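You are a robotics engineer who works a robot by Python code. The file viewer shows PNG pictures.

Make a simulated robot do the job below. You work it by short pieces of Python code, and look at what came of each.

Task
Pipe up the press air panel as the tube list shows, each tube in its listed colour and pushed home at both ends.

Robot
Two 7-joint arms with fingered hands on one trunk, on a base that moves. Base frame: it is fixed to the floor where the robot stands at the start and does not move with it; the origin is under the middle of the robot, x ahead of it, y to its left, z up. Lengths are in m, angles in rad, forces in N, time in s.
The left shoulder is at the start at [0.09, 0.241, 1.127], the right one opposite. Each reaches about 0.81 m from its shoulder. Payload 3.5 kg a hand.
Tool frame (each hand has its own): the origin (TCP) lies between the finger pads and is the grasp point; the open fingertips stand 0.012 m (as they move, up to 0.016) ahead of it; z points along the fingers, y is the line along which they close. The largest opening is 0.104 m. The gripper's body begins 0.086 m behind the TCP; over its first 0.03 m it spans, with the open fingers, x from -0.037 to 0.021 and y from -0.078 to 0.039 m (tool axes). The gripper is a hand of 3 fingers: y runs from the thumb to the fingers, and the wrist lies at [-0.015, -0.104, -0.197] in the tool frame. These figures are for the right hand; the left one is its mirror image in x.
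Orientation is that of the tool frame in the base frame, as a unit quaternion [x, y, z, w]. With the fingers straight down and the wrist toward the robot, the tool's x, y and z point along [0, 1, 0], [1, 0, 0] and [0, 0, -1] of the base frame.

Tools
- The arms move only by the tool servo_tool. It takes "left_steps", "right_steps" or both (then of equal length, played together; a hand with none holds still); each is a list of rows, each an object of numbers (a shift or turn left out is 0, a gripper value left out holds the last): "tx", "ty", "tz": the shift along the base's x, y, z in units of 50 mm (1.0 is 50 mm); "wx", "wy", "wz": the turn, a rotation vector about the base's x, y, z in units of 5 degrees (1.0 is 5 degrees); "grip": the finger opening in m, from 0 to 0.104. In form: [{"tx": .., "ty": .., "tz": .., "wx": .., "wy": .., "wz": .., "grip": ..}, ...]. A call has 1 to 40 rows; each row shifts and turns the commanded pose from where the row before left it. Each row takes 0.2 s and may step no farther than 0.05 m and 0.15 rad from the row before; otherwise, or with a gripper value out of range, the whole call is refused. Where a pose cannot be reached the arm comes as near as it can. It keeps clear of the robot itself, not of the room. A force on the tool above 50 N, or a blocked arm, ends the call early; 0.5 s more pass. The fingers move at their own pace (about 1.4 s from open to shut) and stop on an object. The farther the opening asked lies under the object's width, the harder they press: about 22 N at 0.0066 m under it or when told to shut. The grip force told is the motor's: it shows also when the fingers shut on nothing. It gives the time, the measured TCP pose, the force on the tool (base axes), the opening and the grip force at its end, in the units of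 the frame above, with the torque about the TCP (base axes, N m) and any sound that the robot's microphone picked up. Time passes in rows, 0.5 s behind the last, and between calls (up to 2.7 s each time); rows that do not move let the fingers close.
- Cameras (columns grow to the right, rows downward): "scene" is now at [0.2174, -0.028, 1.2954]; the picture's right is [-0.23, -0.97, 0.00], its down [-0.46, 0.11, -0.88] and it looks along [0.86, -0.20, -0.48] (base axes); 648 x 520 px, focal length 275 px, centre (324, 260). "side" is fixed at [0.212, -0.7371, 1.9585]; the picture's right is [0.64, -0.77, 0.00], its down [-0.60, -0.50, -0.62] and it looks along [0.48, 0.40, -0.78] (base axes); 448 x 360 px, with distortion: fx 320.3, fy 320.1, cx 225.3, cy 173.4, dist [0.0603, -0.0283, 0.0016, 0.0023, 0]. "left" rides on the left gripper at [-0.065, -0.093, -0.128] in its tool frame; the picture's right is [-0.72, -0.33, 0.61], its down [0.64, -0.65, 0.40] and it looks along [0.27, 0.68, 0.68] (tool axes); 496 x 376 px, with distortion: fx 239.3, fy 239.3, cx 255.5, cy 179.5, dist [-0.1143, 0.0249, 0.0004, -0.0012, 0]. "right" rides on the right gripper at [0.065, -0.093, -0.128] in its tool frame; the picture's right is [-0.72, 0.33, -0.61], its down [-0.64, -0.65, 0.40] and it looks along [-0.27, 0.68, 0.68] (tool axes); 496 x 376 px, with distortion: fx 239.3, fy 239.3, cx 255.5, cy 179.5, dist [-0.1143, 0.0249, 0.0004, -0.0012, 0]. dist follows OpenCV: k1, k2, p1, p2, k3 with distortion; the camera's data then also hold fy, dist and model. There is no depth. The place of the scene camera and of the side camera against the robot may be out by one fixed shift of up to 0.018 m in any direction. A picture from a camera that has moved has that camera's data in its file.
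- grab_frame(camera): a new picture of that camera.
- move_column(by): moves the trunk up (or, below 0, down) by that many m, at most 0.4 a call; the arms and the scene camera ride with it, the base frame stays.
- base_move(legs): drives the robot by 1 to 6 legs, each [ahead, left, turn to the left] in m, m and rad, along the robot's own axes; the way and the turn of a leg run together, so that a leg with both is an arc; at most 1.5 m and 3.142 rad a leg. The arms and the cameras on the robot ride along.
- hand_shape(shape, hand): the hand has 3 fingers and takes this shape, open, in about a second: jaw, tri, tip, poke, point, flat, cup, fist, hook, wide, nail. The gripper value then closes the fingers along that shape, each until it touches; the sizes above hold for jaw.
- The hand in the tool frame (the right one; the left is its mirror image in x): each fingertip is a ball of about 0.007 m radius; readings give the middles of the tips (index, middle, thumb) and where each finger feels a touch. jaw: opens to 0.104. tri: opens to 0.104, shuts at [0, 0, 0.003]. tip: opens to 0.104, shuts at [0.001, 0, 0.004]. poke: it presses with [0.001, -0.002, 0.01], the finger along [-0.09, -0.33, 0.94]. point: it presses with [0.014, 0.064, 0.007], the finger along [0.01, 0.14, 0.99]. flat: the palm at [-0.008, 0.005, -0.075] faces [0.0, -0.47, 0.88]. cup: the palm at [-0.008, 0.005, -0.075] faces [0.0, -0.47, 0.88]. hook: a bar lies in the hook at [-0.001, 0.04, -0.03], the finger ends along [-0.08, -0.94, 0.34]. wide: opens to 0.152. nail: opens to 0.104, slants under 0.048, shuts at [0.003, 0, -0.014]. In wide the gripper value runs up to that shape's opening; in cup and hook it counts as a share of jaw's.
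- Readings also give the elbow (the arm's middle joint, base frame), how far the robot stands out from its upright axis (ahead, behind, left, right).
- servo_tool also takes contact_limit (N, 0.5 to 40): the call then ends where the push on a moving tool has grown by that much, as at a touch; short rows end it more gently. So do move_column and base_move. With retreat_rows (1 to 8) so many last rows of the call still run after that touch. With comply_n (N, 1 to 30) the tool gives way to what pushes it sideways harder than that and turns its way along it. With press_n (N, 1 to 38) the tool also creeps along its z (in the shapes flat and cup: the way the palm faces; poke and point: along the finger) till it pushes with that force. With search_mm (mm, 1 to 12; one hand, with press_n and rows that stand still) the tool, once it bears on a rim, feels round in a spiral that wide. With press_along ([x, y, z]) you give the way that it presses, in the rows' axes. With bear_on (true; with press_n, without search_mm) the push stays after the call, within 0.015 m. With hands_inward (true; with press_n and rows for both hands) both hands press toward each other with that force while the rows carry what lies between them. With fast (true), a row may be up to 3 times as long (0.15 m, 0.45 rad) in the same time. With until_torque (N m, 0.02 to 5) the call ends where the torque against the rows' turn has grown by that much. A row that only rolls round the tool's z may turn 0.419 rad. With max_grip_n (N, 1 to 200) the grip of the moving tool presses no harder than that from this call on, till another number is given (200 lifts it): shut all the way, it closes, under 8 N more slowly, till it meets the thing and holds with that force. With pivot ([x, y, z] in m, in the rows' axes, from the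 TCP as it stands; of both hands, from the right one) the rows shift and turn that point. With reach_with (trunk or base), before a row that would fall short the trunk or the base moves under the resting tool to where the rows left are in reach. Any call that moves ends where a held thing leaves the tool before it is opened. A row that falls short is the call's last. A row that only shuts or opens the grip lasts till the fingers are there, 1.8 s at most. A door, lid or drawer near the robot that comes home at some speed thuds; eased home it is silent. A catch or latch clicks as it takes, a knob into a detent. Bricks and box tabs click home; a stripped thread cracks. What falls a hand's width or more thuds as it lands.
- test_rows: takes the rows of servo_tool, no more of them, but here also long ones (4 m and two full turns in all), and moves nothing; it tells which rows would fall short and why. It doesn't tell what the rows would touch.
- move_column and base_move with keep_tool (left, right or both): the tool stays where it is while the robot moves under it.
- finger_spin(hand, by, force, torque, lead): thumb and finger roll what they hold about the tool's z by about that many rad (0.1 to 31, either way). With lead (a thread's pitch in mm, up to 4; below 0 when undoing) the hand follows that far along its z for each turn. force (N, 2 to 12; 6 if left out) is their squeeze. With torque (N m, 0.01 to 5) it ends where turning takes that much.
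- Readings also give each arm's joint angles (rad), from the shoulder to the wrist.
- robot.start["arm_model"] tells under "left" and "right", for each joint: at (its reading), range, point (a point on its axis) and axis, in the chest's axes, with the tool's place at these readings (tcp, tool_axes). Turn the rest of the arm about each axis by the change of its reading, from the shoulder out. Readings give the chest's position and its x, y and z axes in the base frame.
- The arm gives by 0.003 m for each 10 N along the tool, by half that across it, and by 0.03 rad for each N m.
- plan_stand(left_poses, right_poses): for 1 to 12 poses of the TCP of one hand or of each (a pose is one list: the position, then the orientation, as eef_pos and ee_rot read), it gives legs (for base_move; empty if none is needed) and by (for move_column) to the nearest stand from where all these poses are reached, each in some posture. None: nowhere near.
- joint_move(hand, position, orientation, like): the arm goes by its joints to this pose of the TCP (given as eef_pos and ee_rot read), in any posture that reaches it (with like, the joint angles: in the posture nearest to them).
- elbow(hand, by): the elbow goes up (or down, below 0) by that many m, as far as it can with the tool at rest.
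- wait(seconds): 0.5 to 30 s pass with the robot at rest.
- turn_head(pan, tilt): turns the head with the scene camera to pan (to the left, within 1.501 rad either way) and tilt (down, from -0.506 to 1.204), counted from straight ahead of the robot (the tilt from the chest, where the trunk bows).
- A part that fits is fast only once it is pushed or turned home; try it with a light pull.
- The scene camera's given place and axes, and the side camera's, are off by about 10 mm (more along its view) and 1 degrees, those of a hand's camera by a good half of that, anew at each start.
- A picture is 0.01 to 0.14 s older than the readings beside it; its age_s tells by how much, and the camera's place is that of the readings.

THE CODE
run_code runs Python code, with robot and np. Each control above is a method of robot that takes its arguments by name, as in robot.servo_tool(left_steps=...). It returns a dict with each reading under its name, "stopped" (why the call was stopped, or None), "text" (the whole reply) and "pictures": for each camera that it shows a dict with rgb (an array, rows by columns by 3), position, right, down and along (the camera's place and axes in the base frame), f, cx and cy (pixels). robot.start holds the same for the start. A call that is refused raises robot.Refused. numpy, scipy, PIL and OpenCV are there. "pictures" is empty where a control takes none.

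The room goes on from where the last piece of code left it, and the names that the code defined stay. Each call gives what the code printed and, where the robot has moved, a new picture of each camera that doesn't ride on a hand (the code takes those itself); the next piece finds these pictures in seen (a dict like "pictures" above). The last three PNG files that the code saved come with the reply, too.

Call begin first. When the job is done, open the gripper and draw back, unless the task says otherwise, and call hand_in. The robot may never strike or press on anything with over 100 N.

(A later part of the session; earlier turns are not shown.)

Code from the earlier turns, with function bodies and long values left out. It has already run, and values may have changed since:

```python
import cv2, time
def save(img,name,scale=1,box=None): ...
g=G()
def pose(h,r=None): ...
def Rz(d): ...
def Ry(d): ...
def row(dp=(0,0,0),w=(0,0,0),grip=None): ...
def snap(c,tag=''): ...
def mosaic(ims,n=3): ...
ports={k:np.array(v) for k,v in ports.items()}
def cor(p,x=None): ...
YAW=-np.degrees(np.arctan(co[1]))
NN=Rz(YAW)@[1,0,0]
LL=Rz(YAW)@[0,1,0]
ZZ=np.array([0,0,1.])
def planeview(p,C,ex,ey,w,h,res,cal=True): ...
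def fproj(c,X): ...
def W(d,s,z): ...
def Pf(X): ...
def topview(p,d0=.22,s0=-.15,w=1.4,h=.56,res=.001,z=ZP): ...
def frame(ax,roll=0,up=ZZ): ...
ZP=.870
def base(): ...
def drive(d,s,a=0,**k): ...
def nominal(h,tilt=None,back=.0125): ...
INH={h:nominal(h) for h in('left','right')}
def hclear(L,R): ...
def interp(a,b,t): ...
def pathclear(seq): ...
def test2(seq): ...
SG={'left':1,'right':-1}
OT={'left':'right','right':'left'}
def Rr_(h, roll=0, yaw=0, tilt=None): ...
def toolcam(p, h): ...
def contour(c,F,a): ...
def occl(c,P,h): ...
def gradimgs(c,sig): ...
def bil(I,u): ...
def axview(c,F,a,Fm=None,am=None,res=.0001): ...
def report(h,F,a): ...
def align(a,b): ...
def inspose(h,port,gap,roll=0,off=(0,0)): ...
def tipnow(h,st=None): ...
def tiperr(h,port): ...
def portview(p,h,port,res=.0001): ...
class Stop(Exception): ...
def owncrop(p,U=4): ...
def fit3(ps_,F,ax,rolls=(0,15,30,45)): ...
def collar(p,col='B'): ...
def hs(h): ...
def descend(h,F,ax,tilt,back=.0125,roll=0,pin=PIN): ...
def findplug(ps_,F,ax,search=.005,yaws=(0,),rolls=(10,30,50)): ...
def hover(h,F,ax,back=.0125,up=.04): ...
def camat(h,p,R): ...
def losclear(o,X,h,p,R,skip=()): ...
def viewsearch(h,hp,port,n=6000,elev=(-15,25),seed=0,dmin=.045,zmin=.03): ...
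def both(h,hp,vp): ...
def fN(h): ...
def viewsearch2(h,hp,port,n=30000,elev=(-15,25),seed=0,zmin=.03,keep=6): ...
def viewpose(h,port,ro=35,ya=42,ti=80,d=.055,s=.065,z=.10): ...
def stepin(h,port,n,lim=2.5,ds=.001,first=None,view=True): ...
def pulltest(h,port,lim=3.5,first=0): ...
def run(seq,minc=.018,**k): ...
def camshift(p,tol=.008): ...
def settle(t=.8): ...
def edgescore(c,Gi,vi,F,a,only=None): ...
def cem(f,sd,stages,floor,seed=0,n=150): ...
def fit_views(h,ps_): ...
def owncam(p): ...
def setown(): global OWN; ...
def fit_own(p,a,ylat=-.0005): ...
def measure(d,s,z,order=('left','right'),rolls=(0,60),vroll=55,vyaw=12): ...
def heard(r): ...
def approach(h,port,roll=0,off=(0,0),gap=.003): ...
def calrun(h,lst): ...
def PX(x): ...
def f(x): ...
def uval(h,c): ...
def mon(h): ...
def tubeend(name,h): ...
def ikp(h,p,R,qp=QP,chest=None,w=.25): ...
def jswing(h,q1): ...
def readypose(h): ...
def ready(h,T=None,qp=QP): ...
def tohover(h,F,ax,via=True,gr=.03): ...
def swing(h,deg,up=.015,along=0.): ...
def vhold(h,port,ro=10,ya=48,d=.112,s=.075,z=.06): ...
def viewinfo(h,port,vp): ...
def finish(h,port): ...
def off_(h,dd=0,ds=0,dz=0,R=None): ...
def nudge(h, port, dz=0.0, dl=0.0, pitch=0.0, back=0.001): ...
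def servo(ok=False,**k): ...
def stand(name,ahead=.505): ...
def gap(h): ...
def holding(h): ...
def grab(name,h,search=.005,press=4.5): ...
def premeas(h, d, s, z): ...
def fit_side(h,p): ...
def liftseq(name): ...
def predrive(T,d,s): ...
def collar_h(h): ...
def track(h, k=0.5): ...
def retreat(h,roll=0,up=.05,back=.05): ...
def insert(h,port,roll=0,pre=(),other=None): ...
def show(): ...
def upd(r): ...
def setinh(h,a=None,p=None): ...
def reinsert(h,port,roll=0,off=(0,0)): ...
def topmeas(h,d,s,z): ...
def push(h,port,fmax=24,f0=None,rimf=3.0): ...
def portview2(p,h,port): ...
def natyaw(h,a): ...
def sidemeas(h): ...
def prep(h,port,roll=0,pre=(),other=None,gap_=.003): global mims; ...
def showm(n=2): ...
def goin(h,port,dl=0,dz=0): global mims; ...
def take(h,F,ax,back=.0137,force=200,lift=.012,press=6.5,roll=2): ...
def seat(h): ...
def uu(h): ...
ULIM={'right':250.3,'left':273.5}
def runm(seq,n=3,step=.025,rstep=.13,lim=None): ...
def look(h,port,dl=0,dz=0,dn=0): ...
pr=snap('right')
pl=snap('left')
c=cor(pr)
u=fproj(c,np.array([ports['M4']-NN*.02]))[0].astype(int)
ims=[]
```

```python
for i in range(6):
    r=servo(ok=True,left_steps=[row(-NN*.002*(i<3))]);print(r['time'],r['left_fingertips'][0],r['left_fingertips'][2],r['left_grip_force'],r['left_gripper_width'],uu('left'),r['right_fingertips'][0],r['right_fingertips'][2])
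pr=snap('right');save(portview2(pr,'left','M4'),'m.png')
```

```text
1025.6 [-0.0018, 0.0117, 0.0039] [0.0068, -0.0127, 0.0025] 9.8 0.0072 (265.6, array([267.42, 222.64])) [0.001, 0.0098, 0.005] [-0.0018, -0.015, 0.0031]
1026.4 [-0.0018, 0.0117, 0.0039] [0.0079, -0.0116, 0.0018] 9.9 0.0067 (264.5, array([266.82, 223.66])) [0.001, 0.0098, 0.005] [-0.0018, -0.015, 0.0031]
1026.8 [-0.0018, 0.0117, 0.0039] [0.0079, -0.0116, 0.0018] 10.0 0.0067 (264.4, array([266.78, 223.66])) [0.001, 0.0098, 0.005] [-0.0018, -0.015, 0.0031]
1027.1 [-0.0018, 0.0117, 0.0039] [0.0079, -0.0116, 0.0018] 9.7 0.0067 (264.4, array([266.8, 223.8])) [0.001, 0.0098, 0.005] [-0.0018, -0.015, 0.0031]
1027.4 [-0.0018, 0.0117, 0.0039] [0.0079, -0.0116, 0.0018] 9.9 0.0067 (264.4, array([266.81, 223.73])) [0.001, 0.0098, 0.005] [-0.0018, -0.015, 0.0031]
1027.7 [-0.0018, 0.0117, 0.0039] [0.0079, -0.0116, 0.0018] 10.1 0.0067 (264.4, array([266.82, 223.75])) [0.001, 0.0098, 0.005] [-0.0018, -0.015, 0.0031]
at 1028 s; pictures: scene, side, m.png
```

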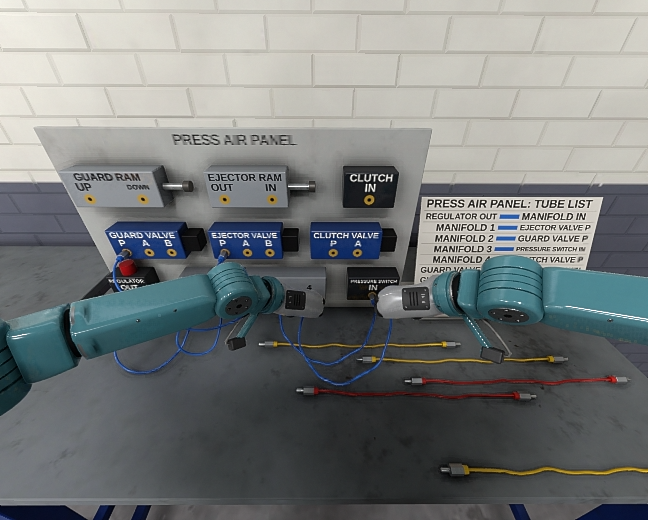

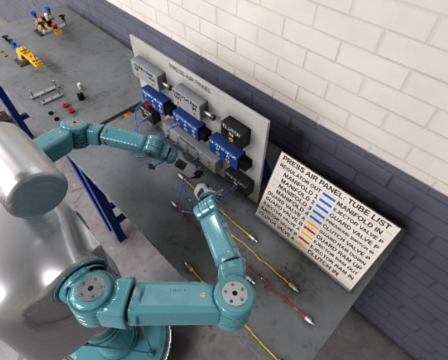

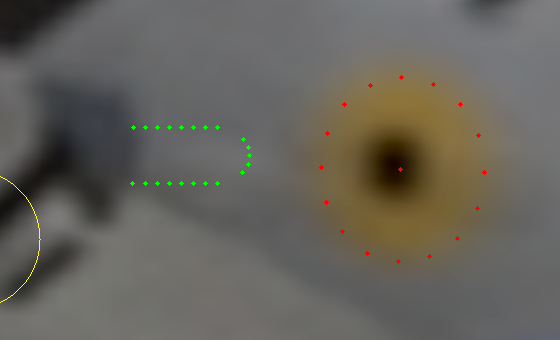

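```python
def shear(h):
    ft=np.array(g.st[h+'_fingertips']);return round(float((ft[2,0]-ft[0,0])*SG[h]*1000),1)
def natyaw(h,a):
    ft=np.array(g.st[h+'_fingertips']);D=ft[0]-ft[2];a=a.copy();a[1]=0;a/=np.linalg.norm(a)
    a[1]=np.clip(-(D@a)/D[1],-.08,.2);return a/np.linalg.norm(a)
runm([((W(.10,-.145,1.0),Rr_('left',0,0)),(W(.12,-.31,1.03),Rr_('right',0,0))),((W(.16,-.10,1.04),Rr_('left',0,-15)),(W(.16,-.31,1.05),Rr_('right',0,-10)))],2)
drive(.76,-.19)
runm([((W(.265,-.06,.98),Rr_('left',0,-45)),(W(.26,-.33,1.0),Rr_('right',0,-25))),((W(.27,-.03,.90),Rr_('left',0,-65)),(W(.26,-.35,.95),Rr_('right',0,-35)))],3)
print(shear('left'),shear('right'))
```

```text
[('l', 264.5, -1.8), ('r', 253.6, 0.4)] [('l', 265.0, -0.2), ('r', 253.2, 0.5)] 
[('l', 265.2, 1.1), ('r', 253.7, 1.6)] [('l', 265.1, 0.7), ('r', 253.7, 0.5)] 
base [ 0.7598 -0.1941  0.3607]
[('l', 264.9, 0.0), ('r', 253.6, 1.6)] [('l', 264.5, -1.9), ('r', 252.2, -2.0)] [('l', 264.3, -1.4), ('r', 252.1, -1.1)] 
[('l', 264.3, -1.5), ('r', 250.6, -1.2)] [('l', 264.2, -2.8), ('r', 250.7, -0.7)] [('l', 264.5, -2.8), ('r', 250.6, -0.5)] 
9.0 1.5
at 1040 s; pictures: scene, side
```

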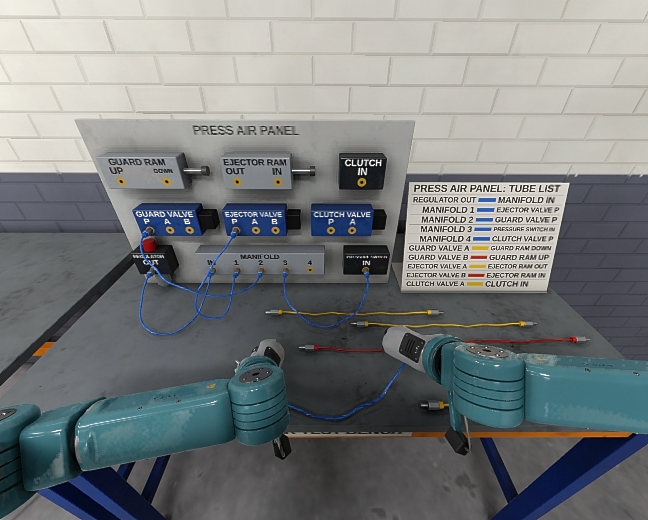

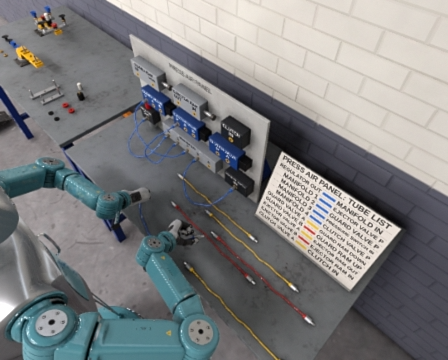

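```python
r=servo(left_steps=[row([0,0,-.005])]*4+[row([0,0,-.002])]*8,contact_limit=2);print(r['stopped'],Pf(pose('left')[0]),uu('right'))
servo(left_steps=[row(grip=.03),row()]);print(uu('right'))
p0,R0=pose('left');F0,a0,_=nominal('left');Fg=p0+R0@(F0+a0*.005);axg=R0@a0
servo(left_steps=[row([0,0,.01])]*4);settle(.5);print(uu('right'),shear('right'))
pr,Rr=pose('right');a=Rr@nominal('right')[1]
for dr in (-8,16,-8):
    servo(right_steps=[row(np.zeros(3),a*np.radians(dr)/2)]*2+[row()]*2);print(dr,uu('right'),shear('right'),g.st['right_fingertips'])
ph=snap('left');ps=snap('scene');Fg[2]=ZP;axg[2]=0;axg/=np.linalg.norm(axg)
F,ax,im=findplug([ph,ps],Fg,axg,.0075,yaws=(-15,-8,0,8));save(im,'f.png')
```

```text
stopped in row 10 (left hand): the force on the tool changed by as much as was asked; the commanded pose now lies on the row's line, as far along as the tool got [ 0.2706 -0.0312  0.8731] (250.7, array([247.93, 220.03]))
(251.1, array([248.43, 219.84]))
(252.5, array([248.86, 221.8 ])) 3.1
-8 (253.2, array([249.2 , 222.48])) 3.1 [[0.0012, 0.01, 0.0041], [-0.0087, -0.0022, -0.0584], [-0.0019, -0.015, 0.0034]]
16 (252.1, array([248.35, 222.02])) 3.7 [[0.0018, 0.0102, 0.0052], [-0.0087, -0.0022, -0.0584], [-0.0019, -0.015, 0.0034]]
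-8 (252.8, array([249.17, 221.72])) 3.2 [[0.0013, 0.01, 0.0045], [-0.0087, -0.0022, -0.0584], [-0.0019, -0.015, 0.0034]]
plug [array([ 0.2558, -0.0226]), array([ 0.2588, -0.0179])] yaw 98.4 roll -2 e 7.2
at 1049 s; pictures: scene, side, f.png
```

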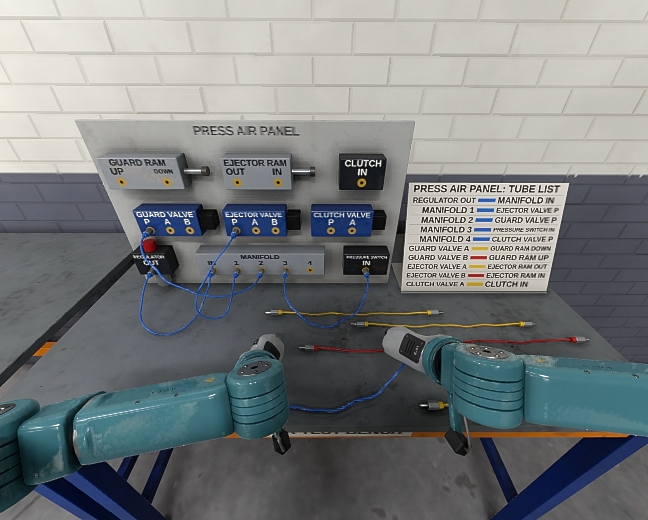

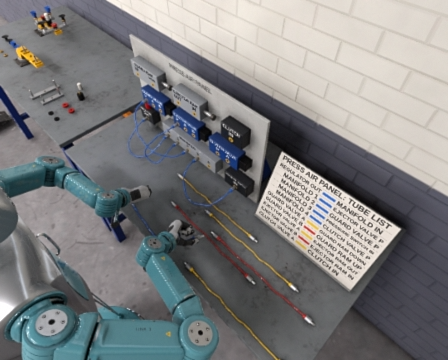

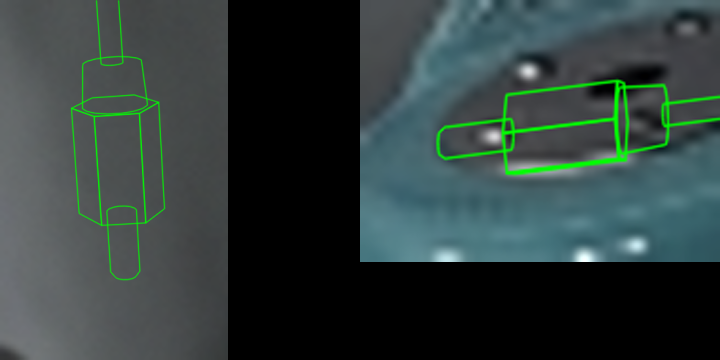

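```python
save(ph['rgb'],'l.png',2)
save(topview(cor(ph),.29,-.06,.24,.16,.0003),'t.png')
```

```text
at 1049 s; pictures: l.png, t.png
```

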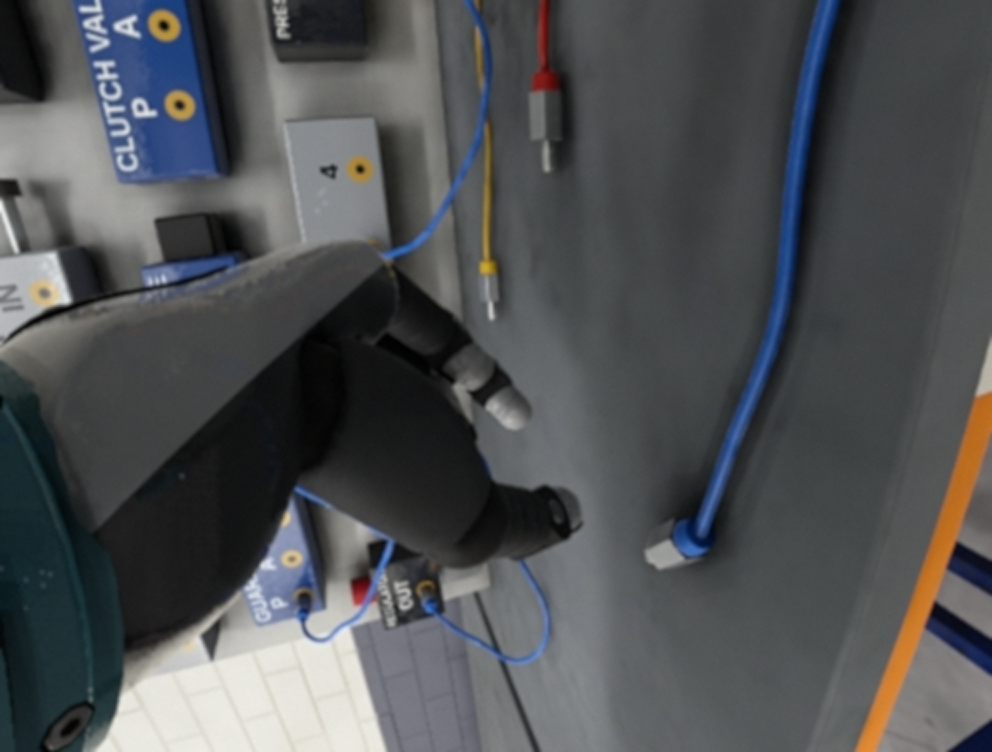

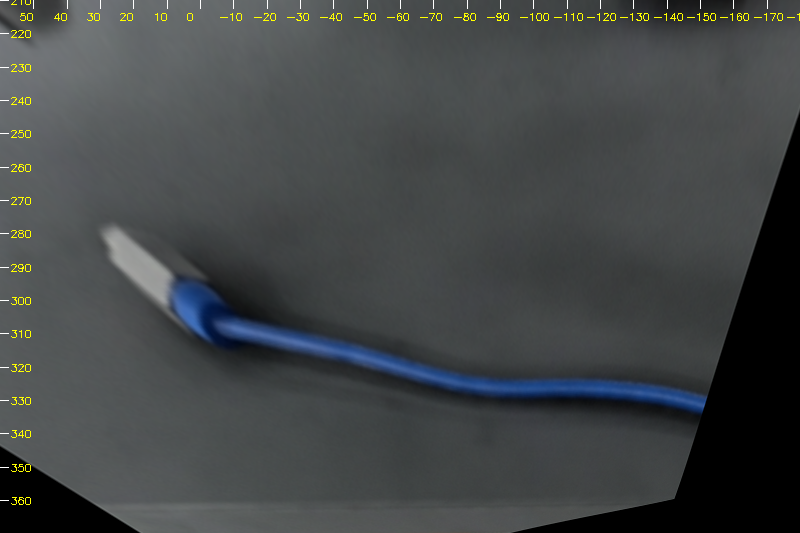

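```python
ax=Rz(YAW+52)@np.array([1.,0,0]);F=W(.296,.005,ZP)+ax*.0103
F,ax,im0=findplug([ph],F,ax,.005,yaws=(-10,0,10))
tohover('left',F,ax,via=False);ph=snap('left')
F,ax,im=findplug([ph],F,ax,.005,yaws=(-5,0,5));save(np.hstack([im0,im]),'f.png');print(uu('right'))
```

```text
plug [array([0.2919, 0.0145])] yaw 58.6 roll -24 e 18.6
plug [array([0.2929, 0.0124])] yaw 56.1 roll 32 e 14.3
(251.6, array([248.24, 221.17]))
at 1050 s; pictures: scene, side, f.png
```

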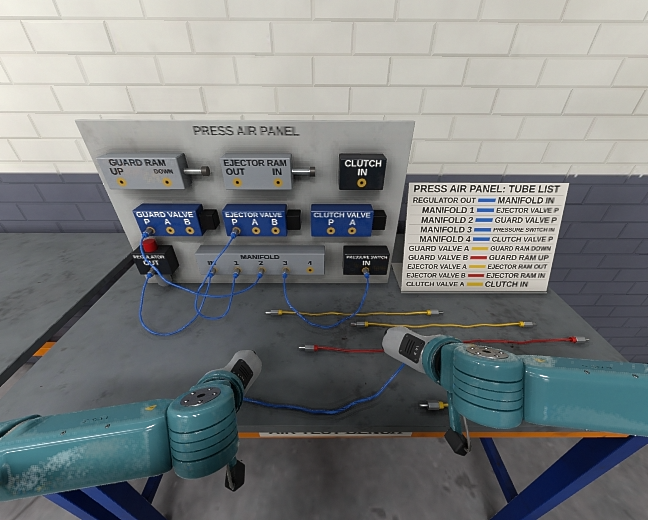

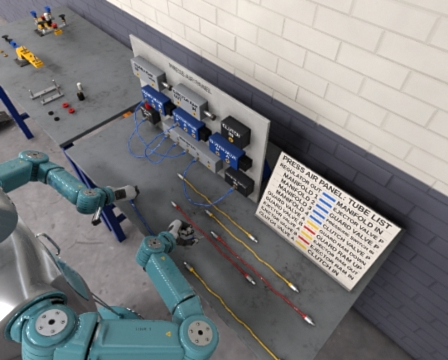

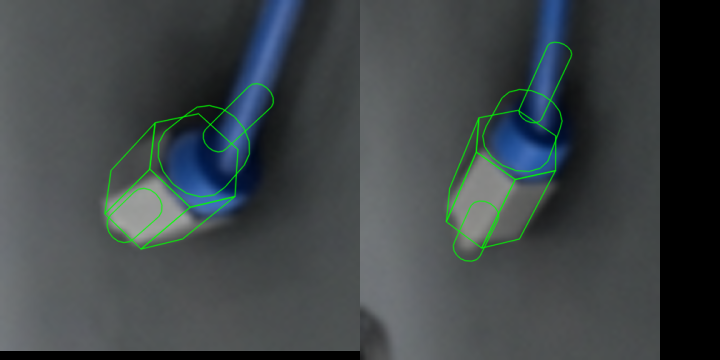

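```python
ims=[]
ax2=Rz(YAW+51.5)@np.array([1.,0,0]);Fc=F-ax*.008+np.cross(ax,ZZ)*-.0004;F2=Fc+ax2*.008
take('left',F2,ax2,back=.0125,press=5,roll=0);print(shear('left'),uu('right'))
settle(.6);print(shear('left'),uu('left'))
save(mosaic(ims,4),'o.png')
```

```text
touch at [ 0.2 -0.1 -1.6] True [None, None, [-0.0033, -0.0263, 0.0121]]
pressed [-0.1  0.   3.6] [[-0.0033, 0.0142, 0.0104], None, [-0.0024, -0.0173, 0.0099]] [[-0.0016, 0.0134, 0.0023], [0.0083, -0.0036, -0.0532], [-0.0005, -0.0162, 0.0025]]
[-0.1 -0.1  4.5] [[-0.0004, 0.0092, 0.0045], None, [0.0, -0.0077, 0.0019]] [[-0.0009, 0.0119, 0.0018], [0.0077, -0.0032, -0.0567], [-0.0002, -0.0132, 0.0016]]
   left t 1055.8 collar [268.99 215.58] u 270.7 gf 22.2 w 0.0181
   left t 1057.2 collar [269.43 216.42] u 270.7 gf 9.8 w 0.0184
[[0.0003, 0.009, 0.0029], None, [0.0008, -0.0084, 0.0023]] [[-0.0013, 0.0123, 0.0032], [0.0087, -0.002, -0.0602], [0.0011, -0.0139, 0.0026]]
2.4 (252.7, array([248.93, 221.94]))
2.4 (270.8, array([269.5 , 216.44]))
at 1058 s; pictures: scene, side, o.png
```

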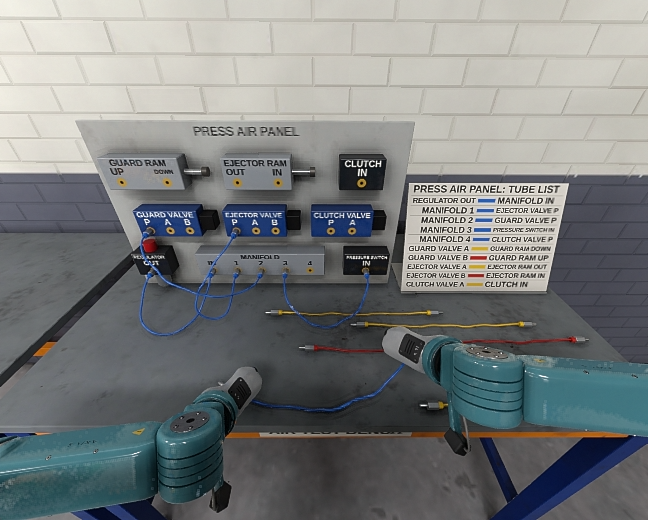

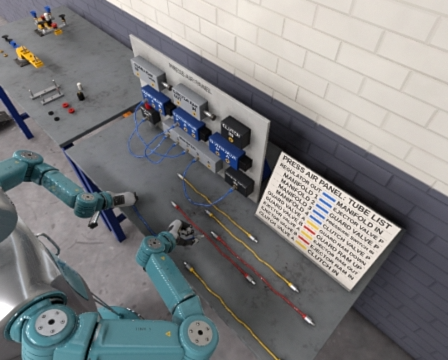

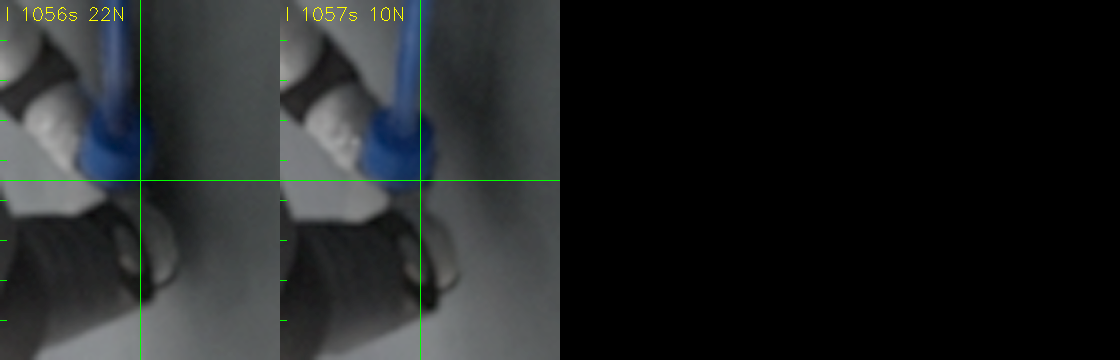

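```python
def runm(seq,n=3,step=.025,rstep=.13,lim=None):
    lim=lim or ULIM
    pc=pathclear(seq);t=test2(seq)
    if not t.startswith('every'): raise Stop(t)
    for L,R in seq:
        L0,R0=pose('left'),pose('right');L=L or L0;R=R or R0
        for k in range(1,n+1):
            run([(interp(L0,L,k/n),interp(R0,R,k/n))],step=step,rstep=rstep)
            o=[]
            for h in('left','right'):
                if g.st[h+'_grip_force']<2: continue
                u,c=uu(h);o.append('%s %s/%s'%(h[0],u,shear(h)))
                if u is None or (u-lim[h])*SG[h]>0: print(o);raise Stop('creep '+h)
            print(' '.join(o),end=' | ')
        print()
ims=[];mims=[]
b=base();L,R=premeas('left',b[0]-.56,b[1]-.055,1.02)
runm([((W(.275,-.05,.97),Rr_('left',0,-35)),(W(.24,-.32,.99),Rr_('right',0,-20))),((L[0]+LL*.03-ZZ*.03+NN*.02,Rr_('left',0,-12)),(R[0]-LL*.04-NN*.02,Rr_('right',0,-5))),(L,R)],3)
sidemeas('left');mon('right');showm();print(g.st['left_fingertips'])
```

```text
l 270.4/2.4 r 252.4/2.1 | l 270.7/2.4 r 252.4/2.1 | l 270.7/2.4 r 251.7/2.4 | 
l 271.1/2.4 r 251.7/2.4 | l 270.7/1.1 r 252.3/2.6 | l 271.1/1.1 r 253.0/2.6 | 
l 271.2/1.1 r 252.9/2.6 | l 271.1/1.1 r 253.7/2.6 | l 271.5/1.1 r 252.6/2.6 | 
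left tip vs nominal (fwd,left,up) mm [ 0.3 -0.   0.8] yaw 0.0 pitch up -0.6
   left t 1066.4 collar [270.82 217.37] u 271.6 gf 9.8 w 0.0182
ylat -1.6 left tip vs nominal (fwd,left,up) mm [-0.   0.   0.2] yaw -1.3 pitch up -0.6
   right t 1066.4 collar [249.01 222.65] u 253.1 gf 9.9 w 0.0068
[[-0.0014, 0.0107, 0.0026], [0.0083, -0.0016, -0.0584], [-0.0003, -0.0145, 0.0023]]
at 1066 s; pictures: scene, side, m.png
```

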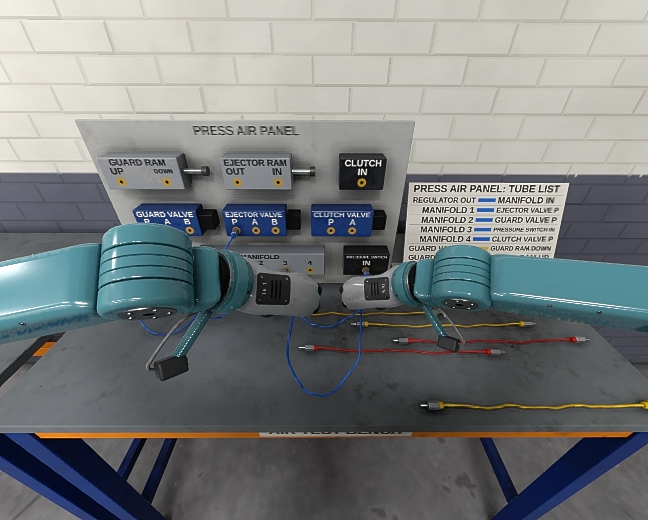

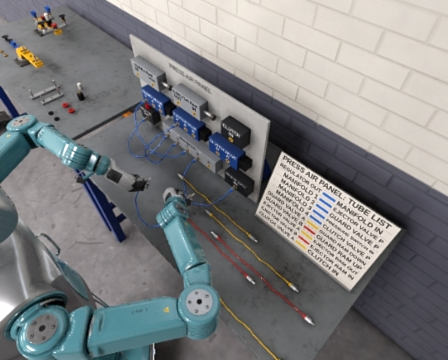

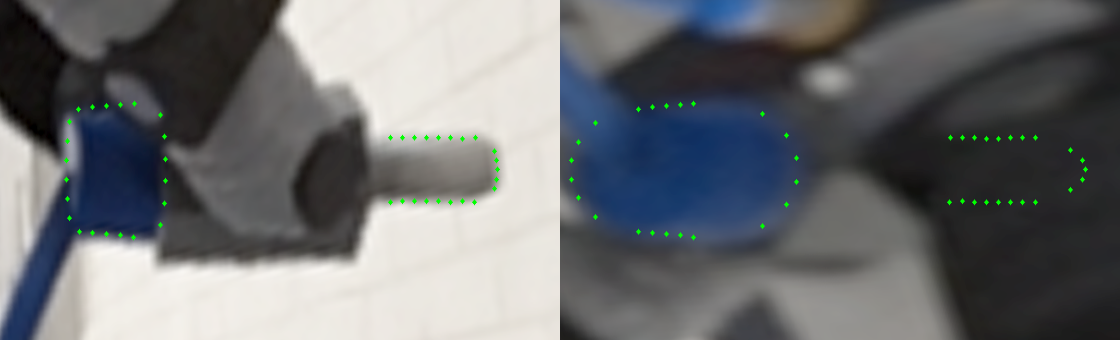

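```python
out=[snap('right')['rgb']]
L0,R0=pose('left'),pose('right');views=[]
for ro in(-20,15,0):
    runm([((L0[0],Rr_('left',ro,0)),None)],1);settle(.5);p=snap('right');F0,a0,u0=nominal('left');c=toolcam(p,'left')
    v=c['position']-F0;n=np.cross(a0,v);n/=np.linalg.norm(n)
    views.append(planeview(c,F0-a0*.04,a0,n,.14,.12,.0003,cal=False))
save(np.hstack(views),'m.png');save(np.hstack([out[0],snap('left')['rgb']]),'r.png',1.5)
```

```text
l 271.7/1.3 r 252.2/2.6 | 
l 271.1/1.3 r 252.1/2.6 | 
l 272.3/1.3 r 253.0/2.6 |
at 1071 s; pictures: scene, side, m.png, r.png
```

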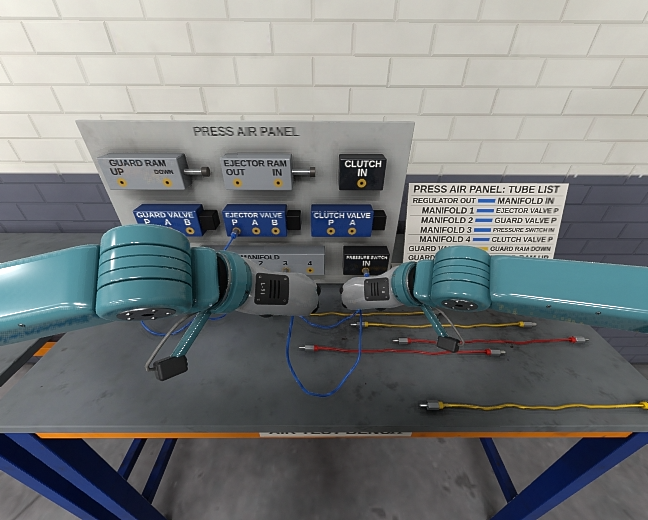

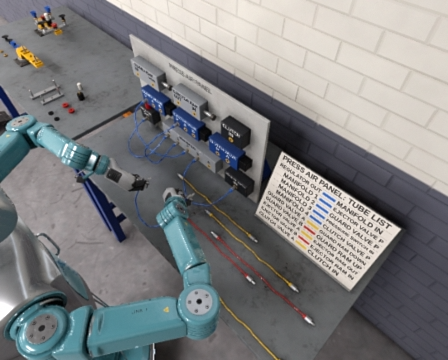

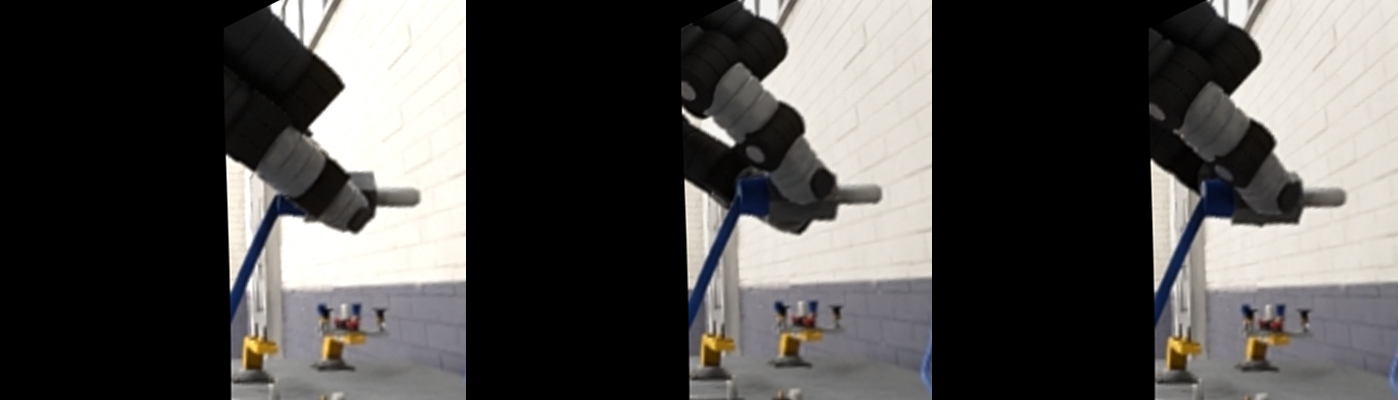

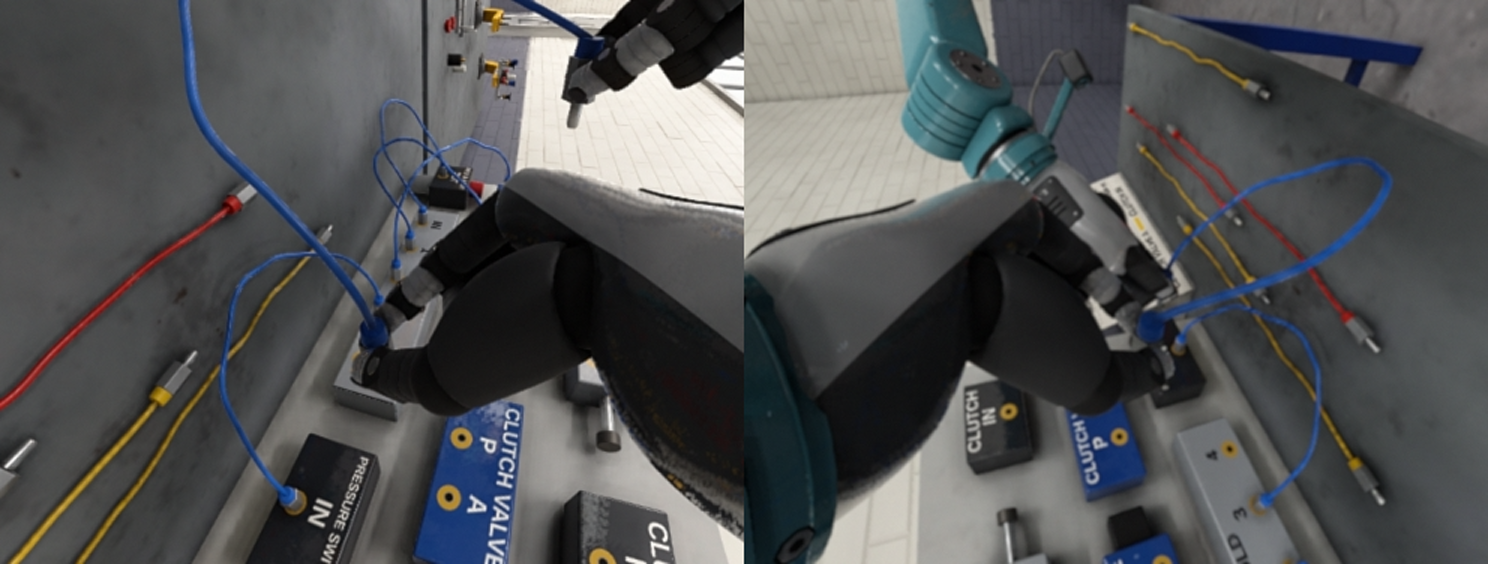

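```python
mims=[];sidemeas('left')
T=((W(.15,-.14,1.07),Rr_('left',0,0)),(W(.14,-.30,1.06),Rr_('right',0,0)))
runm([predrive(T,.655,-.19)],1)
drive(.655,-.19)
runm([((W(.09,-.15,.99),Rr_('left',0,0)),(W(.10,-.30,1.02),Rr_('right',0,0)))],2)
prep('left','M4',0);print(uu('right'),shear('left'))
```

```text
left tip vs nominal (fwd,left,up) mm [ 0.2 -0.   0.6] yaw 0.0 pitch up -0.6
   left t 1071.7 collar [271.54 217.21] u 272.4 gf 9.6 w 0.0159
ylat -1.6 left tip vs nominal (fwd,left,up) mm [ 0.7  0.5 -0.7] yaw -0.3 pitch up -0.6
l 272.6/1.3 r 253.5/2.6 | 
base [ 0.6534 -0.1858  0.1888]
l 272.1/1.3 r 252.7/2.6 | l 271.2/1.3 r 252.3/2.6 | 
[[0.063 0.031 0.072 0.178]] every row is in reach
left  (3 rows)
   left t 1079.2 collar [270.53 217.8 ] u 271.1 gf 9.8 w 0.0159
ylat -1.4 left tip vs nominal (fwd,left,up) mm [ 0.6  0.3 -0.1] yaw -0.3 pitch up -0.6
approach err [ 0.7 -0.4  0.4] [0.4 0.6 0.1] [-0.2  0. ]
F [-0.1 -0.1 -0.6] (array([1.3, 0.6, 0.8]), array([-0.2, -0.1]))
(251.9, array([248.54, 221.11])) 2.3
at 1083 s; pictures: scene, side, m.png
```

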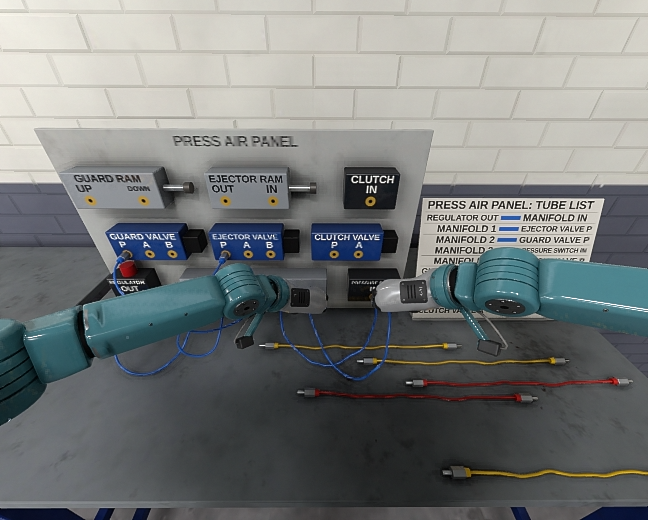

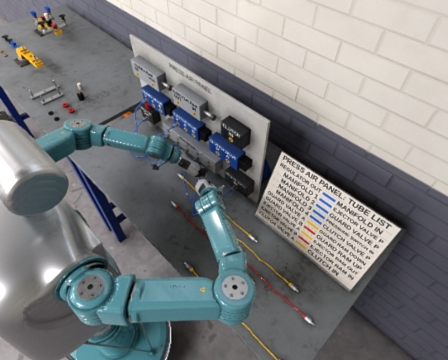

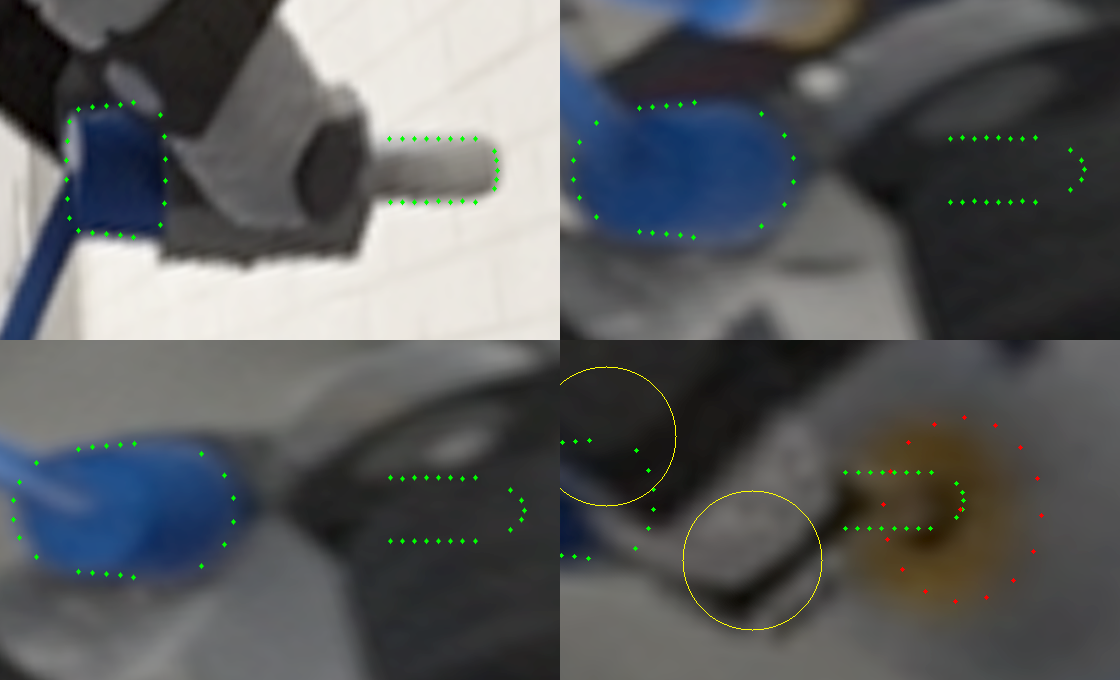

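```python
mims=[];look('left','M4',0,-1.3,0);look('left','M4',0,0,.5);showm()
```

```text
[-0.   0.3 -0.1] (array([ 1.9,  0.1, -1.4]), array([-0.2, -0.1]))
[ 0.5 -0.  -0.1] (array([ 1.9,  0.1, -1.4]), array([-0.2, -0.1]))
at 1085 s; pictures: scene, side, m.png
```

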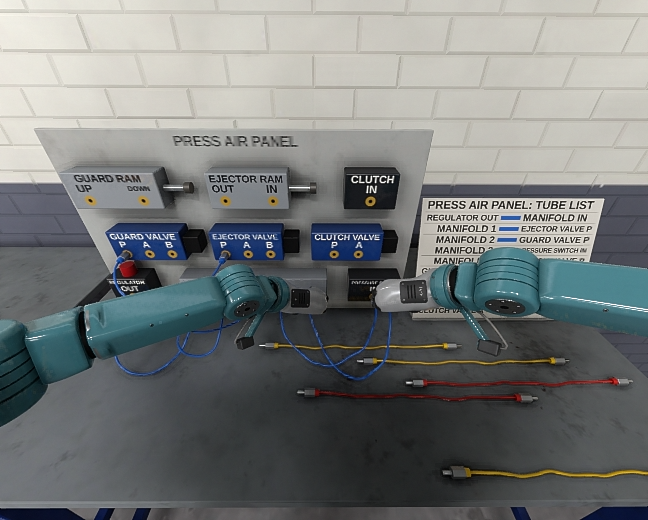

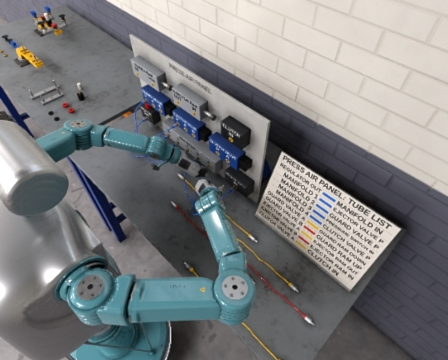

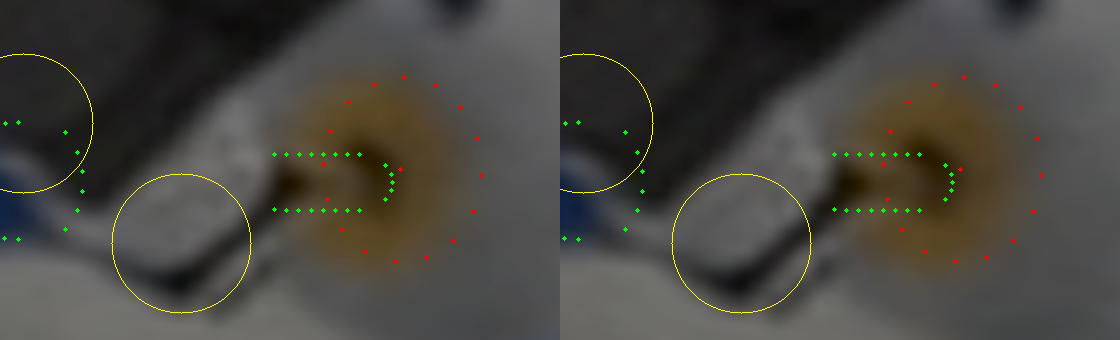

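```python
goin('left','M4');print(uu('right'))
```

```text
[ 0.8 -0.1 -0.3] [ 0.2 -0.   0.1] 10;  [-1.3 -0.8 -1.3] [ 0.2 -0.2  0. ] 10;  [-1.2  0.5 -0.4] [ 0.5  0.7 -0.3] 10;  [-3.1  0.1 -1.7] [ 1.6 -0.2  0.1] 10;  [-4.6 -0.3 -1.6] [ 1.7  0.5 -0.1] 12;  [-5.9 -0.1 -1.1] [3.2 1.3 0.9] 22;  [-8.8 -0.6 -1.5] [ 3.7  0.8 -0.4] 22;  [-8.9  0.4 -1.1] [ 6.1 -0.1 -0. ] 22;  [-10.7  -0.9  -1.5] [7.9 0.9 0.3] 22;  [-11.2  -0.2  -0.9] [10.5  1.2  1.6] 22;  [-12.8  -1.   -0.9] [14.4  0.6  1.8] 22;SOUND: heard: snap
  [-15.6   0.1  -0.7] [9.6 0.6 1.4] 22;
snap
eased [-14.9   0.5  -1.1] [ 3.8 -0.1  1.9]
pull [-13.4   0.5  -2.3] [-2.1 -0.9  0.9]
pull [-12.7   2.2  -2. ] [-3.7 -0.6  2.6]
pull ok True
(252.0, array([248.84, 220.87]))
at 1101 s; pictures: scene, side
```

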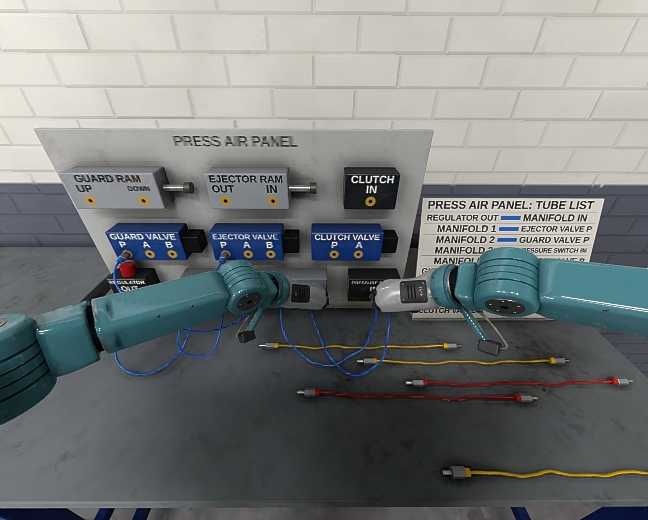

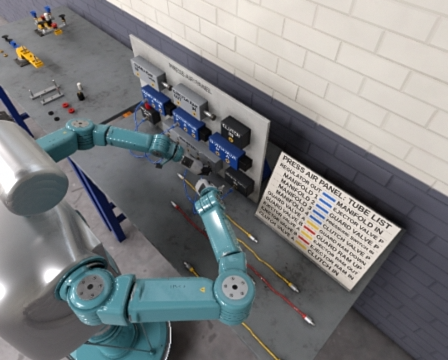

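```python
retreat('left',0)
runm([premeas('right',.105,-.13,1.03)],3)
mims=[];sidemeas('right');print(g.st['right_fingertips']);showm()
```

```text
r 251.5/4.3 | r 252.4/2.4 | r 251.5/2.4 | 
right tip vs nominal (fwd,left,up) mm [-5.5  0.  -3.3] yaw 0.0 pitch up -7.2
   right t 1107.5 collar [247.54 222.15] u 251.4 gf 10.3 w 0.0064
ylat -1.9 right tip vs nominal (fwd,left,up) mm [ 6.  -2.1 -6.1] yaw -2.2 pitch up -7.2
[[0.0013, 0.01, 0.0059], [-0.0087, -0.0022, -0.0584], [-0.0011, -0.0155, 0.0028]]
at 1108 s; pictures: scene, side, m.png
```

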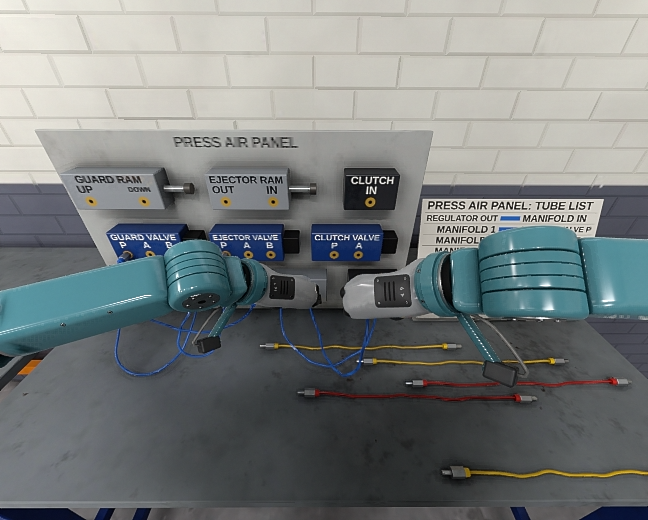

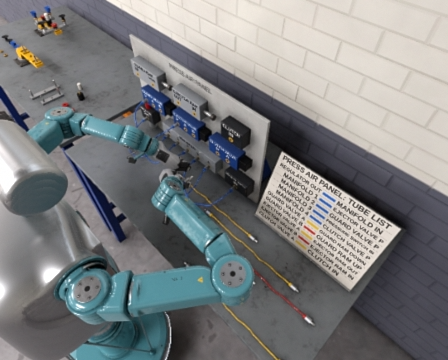

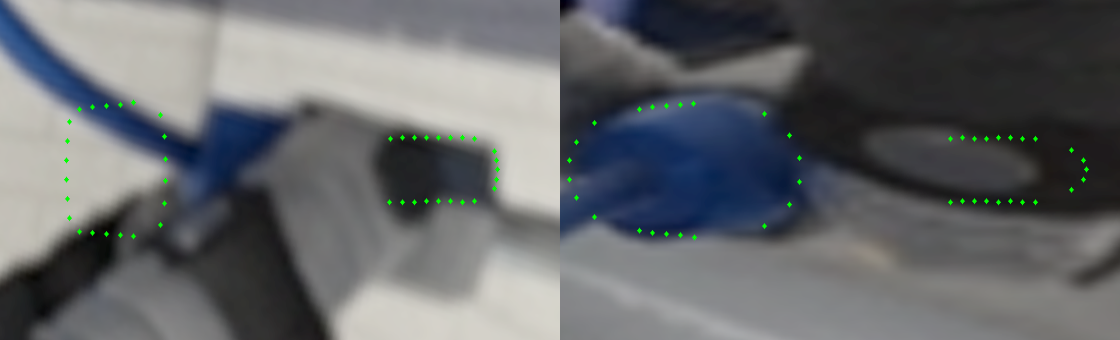

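```python
def fit_side(h,p,F1=None):
    F0,a0,u0=nominal(h);B=frame(a0,0,u0);c=toolcam(p,h);F1=F0 if F1 is None else F1;Cn=F1-a0*.006
    def un(x):
        a=B@Ry(x[2])@[1,0,0];return Cn+a0*x[0]+u0*x[1]+a*.006,a
    vi=~occl(c,contour(c,F1,a0)[3],h);G1,G2=gradimgs(c,1.3),gradimgs(c,.6)
    f=lambda x,Gi:edgescore(c,Gi,vi,*un(x))
    xs=[cem(f,[.002,.002,5],[(G1,5),(G2,5)],np.array([.00005,.00005,.1]),seed=k,n=100) for k in range(3)]
    x=max(xs,key=lambda x:f(x,G2));print([(np.round(x*[1000,1000,1],1),round(f(x,G2))) for x in xs])
    F,a=un(x);report(h,F,a);return a,axview(c,F,a,F,a)
def sidemeas(h,p=None):
    if p is None: settle(.5)
    pv=p or snap(OT[h]);po=mon(h);setinh(h,natyaw(h,nominal(h)[1]),po);a,im=fit_side(h,pv,INH[h][0]);a=natyaw(h,a);im2=setinh(h,a,po);mims.extend([im,im2])
mims=[];sidemeas('right',snap('left'));showm()
```

```text
right t 1107.5 collar [247.5  222.15] u 251.4 gf 10.3 w 0.0064
ylat -1.9 right tip vs nominal (fwd,left,up) mm [ 5.5 -1.5 -1.2] yaw -1.1 pitch up -0.0
[(array([ 2.2,  2.9, -3.8]), 138), (array([ 2.2,  2.9, -3.8]), 138), (array([ 2.2,  2.9, -3.9]), 138)]
right tip vs nominal (fwd,left,up) mm [ 7.6 -1.2  2.9] yaw 0.0 pitch up 3.8
ylat -1.9 right tip vs nominal (fwd,left,up) mm [ 5.6 -1.2  1.4] yaw -0.5 pitch up 3.8
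at 1108 s; pictures: m.png
```

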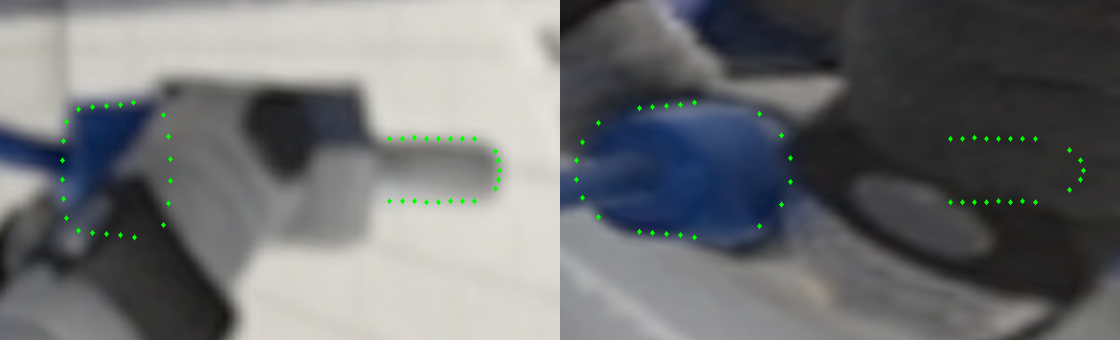

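```python
mims=[]
runm([((W(.10,-.11,1.13),Rr_('left',20,20,62)),(W(.10,-.235,1.08),Rr_('right',-8,0)))],3)
prep('right','CP',-10,other=viewpose('right','CP'));print(shear('right'))
```

```text
r 251.3/2.1 | r 251.6/2.1 | r 251.6/2.1 | 
[[0.02  0.037 0.179 0.116]] every row is in reach
left  (4 rows)
   right t 1112.2 collar [248.49 220.59] u 251.5 gf 10.0 w 0.007
ylat -2.0 right tip vs nominal (fwd,left,up) mm [ 4.9 -1.2  1.6] yaw -0.5 pitch up 3.8
approach err [0.2 0.1 0.6] [0.2 0.5 0.2] [-0.1 -0.1]
F [-0.1  0.1 -0.4] (array([3.2, 0.5, 0.3]), array([-0.1, -0.3]))
1.8
at 1116 s; pictures: scene, side, m.png
```

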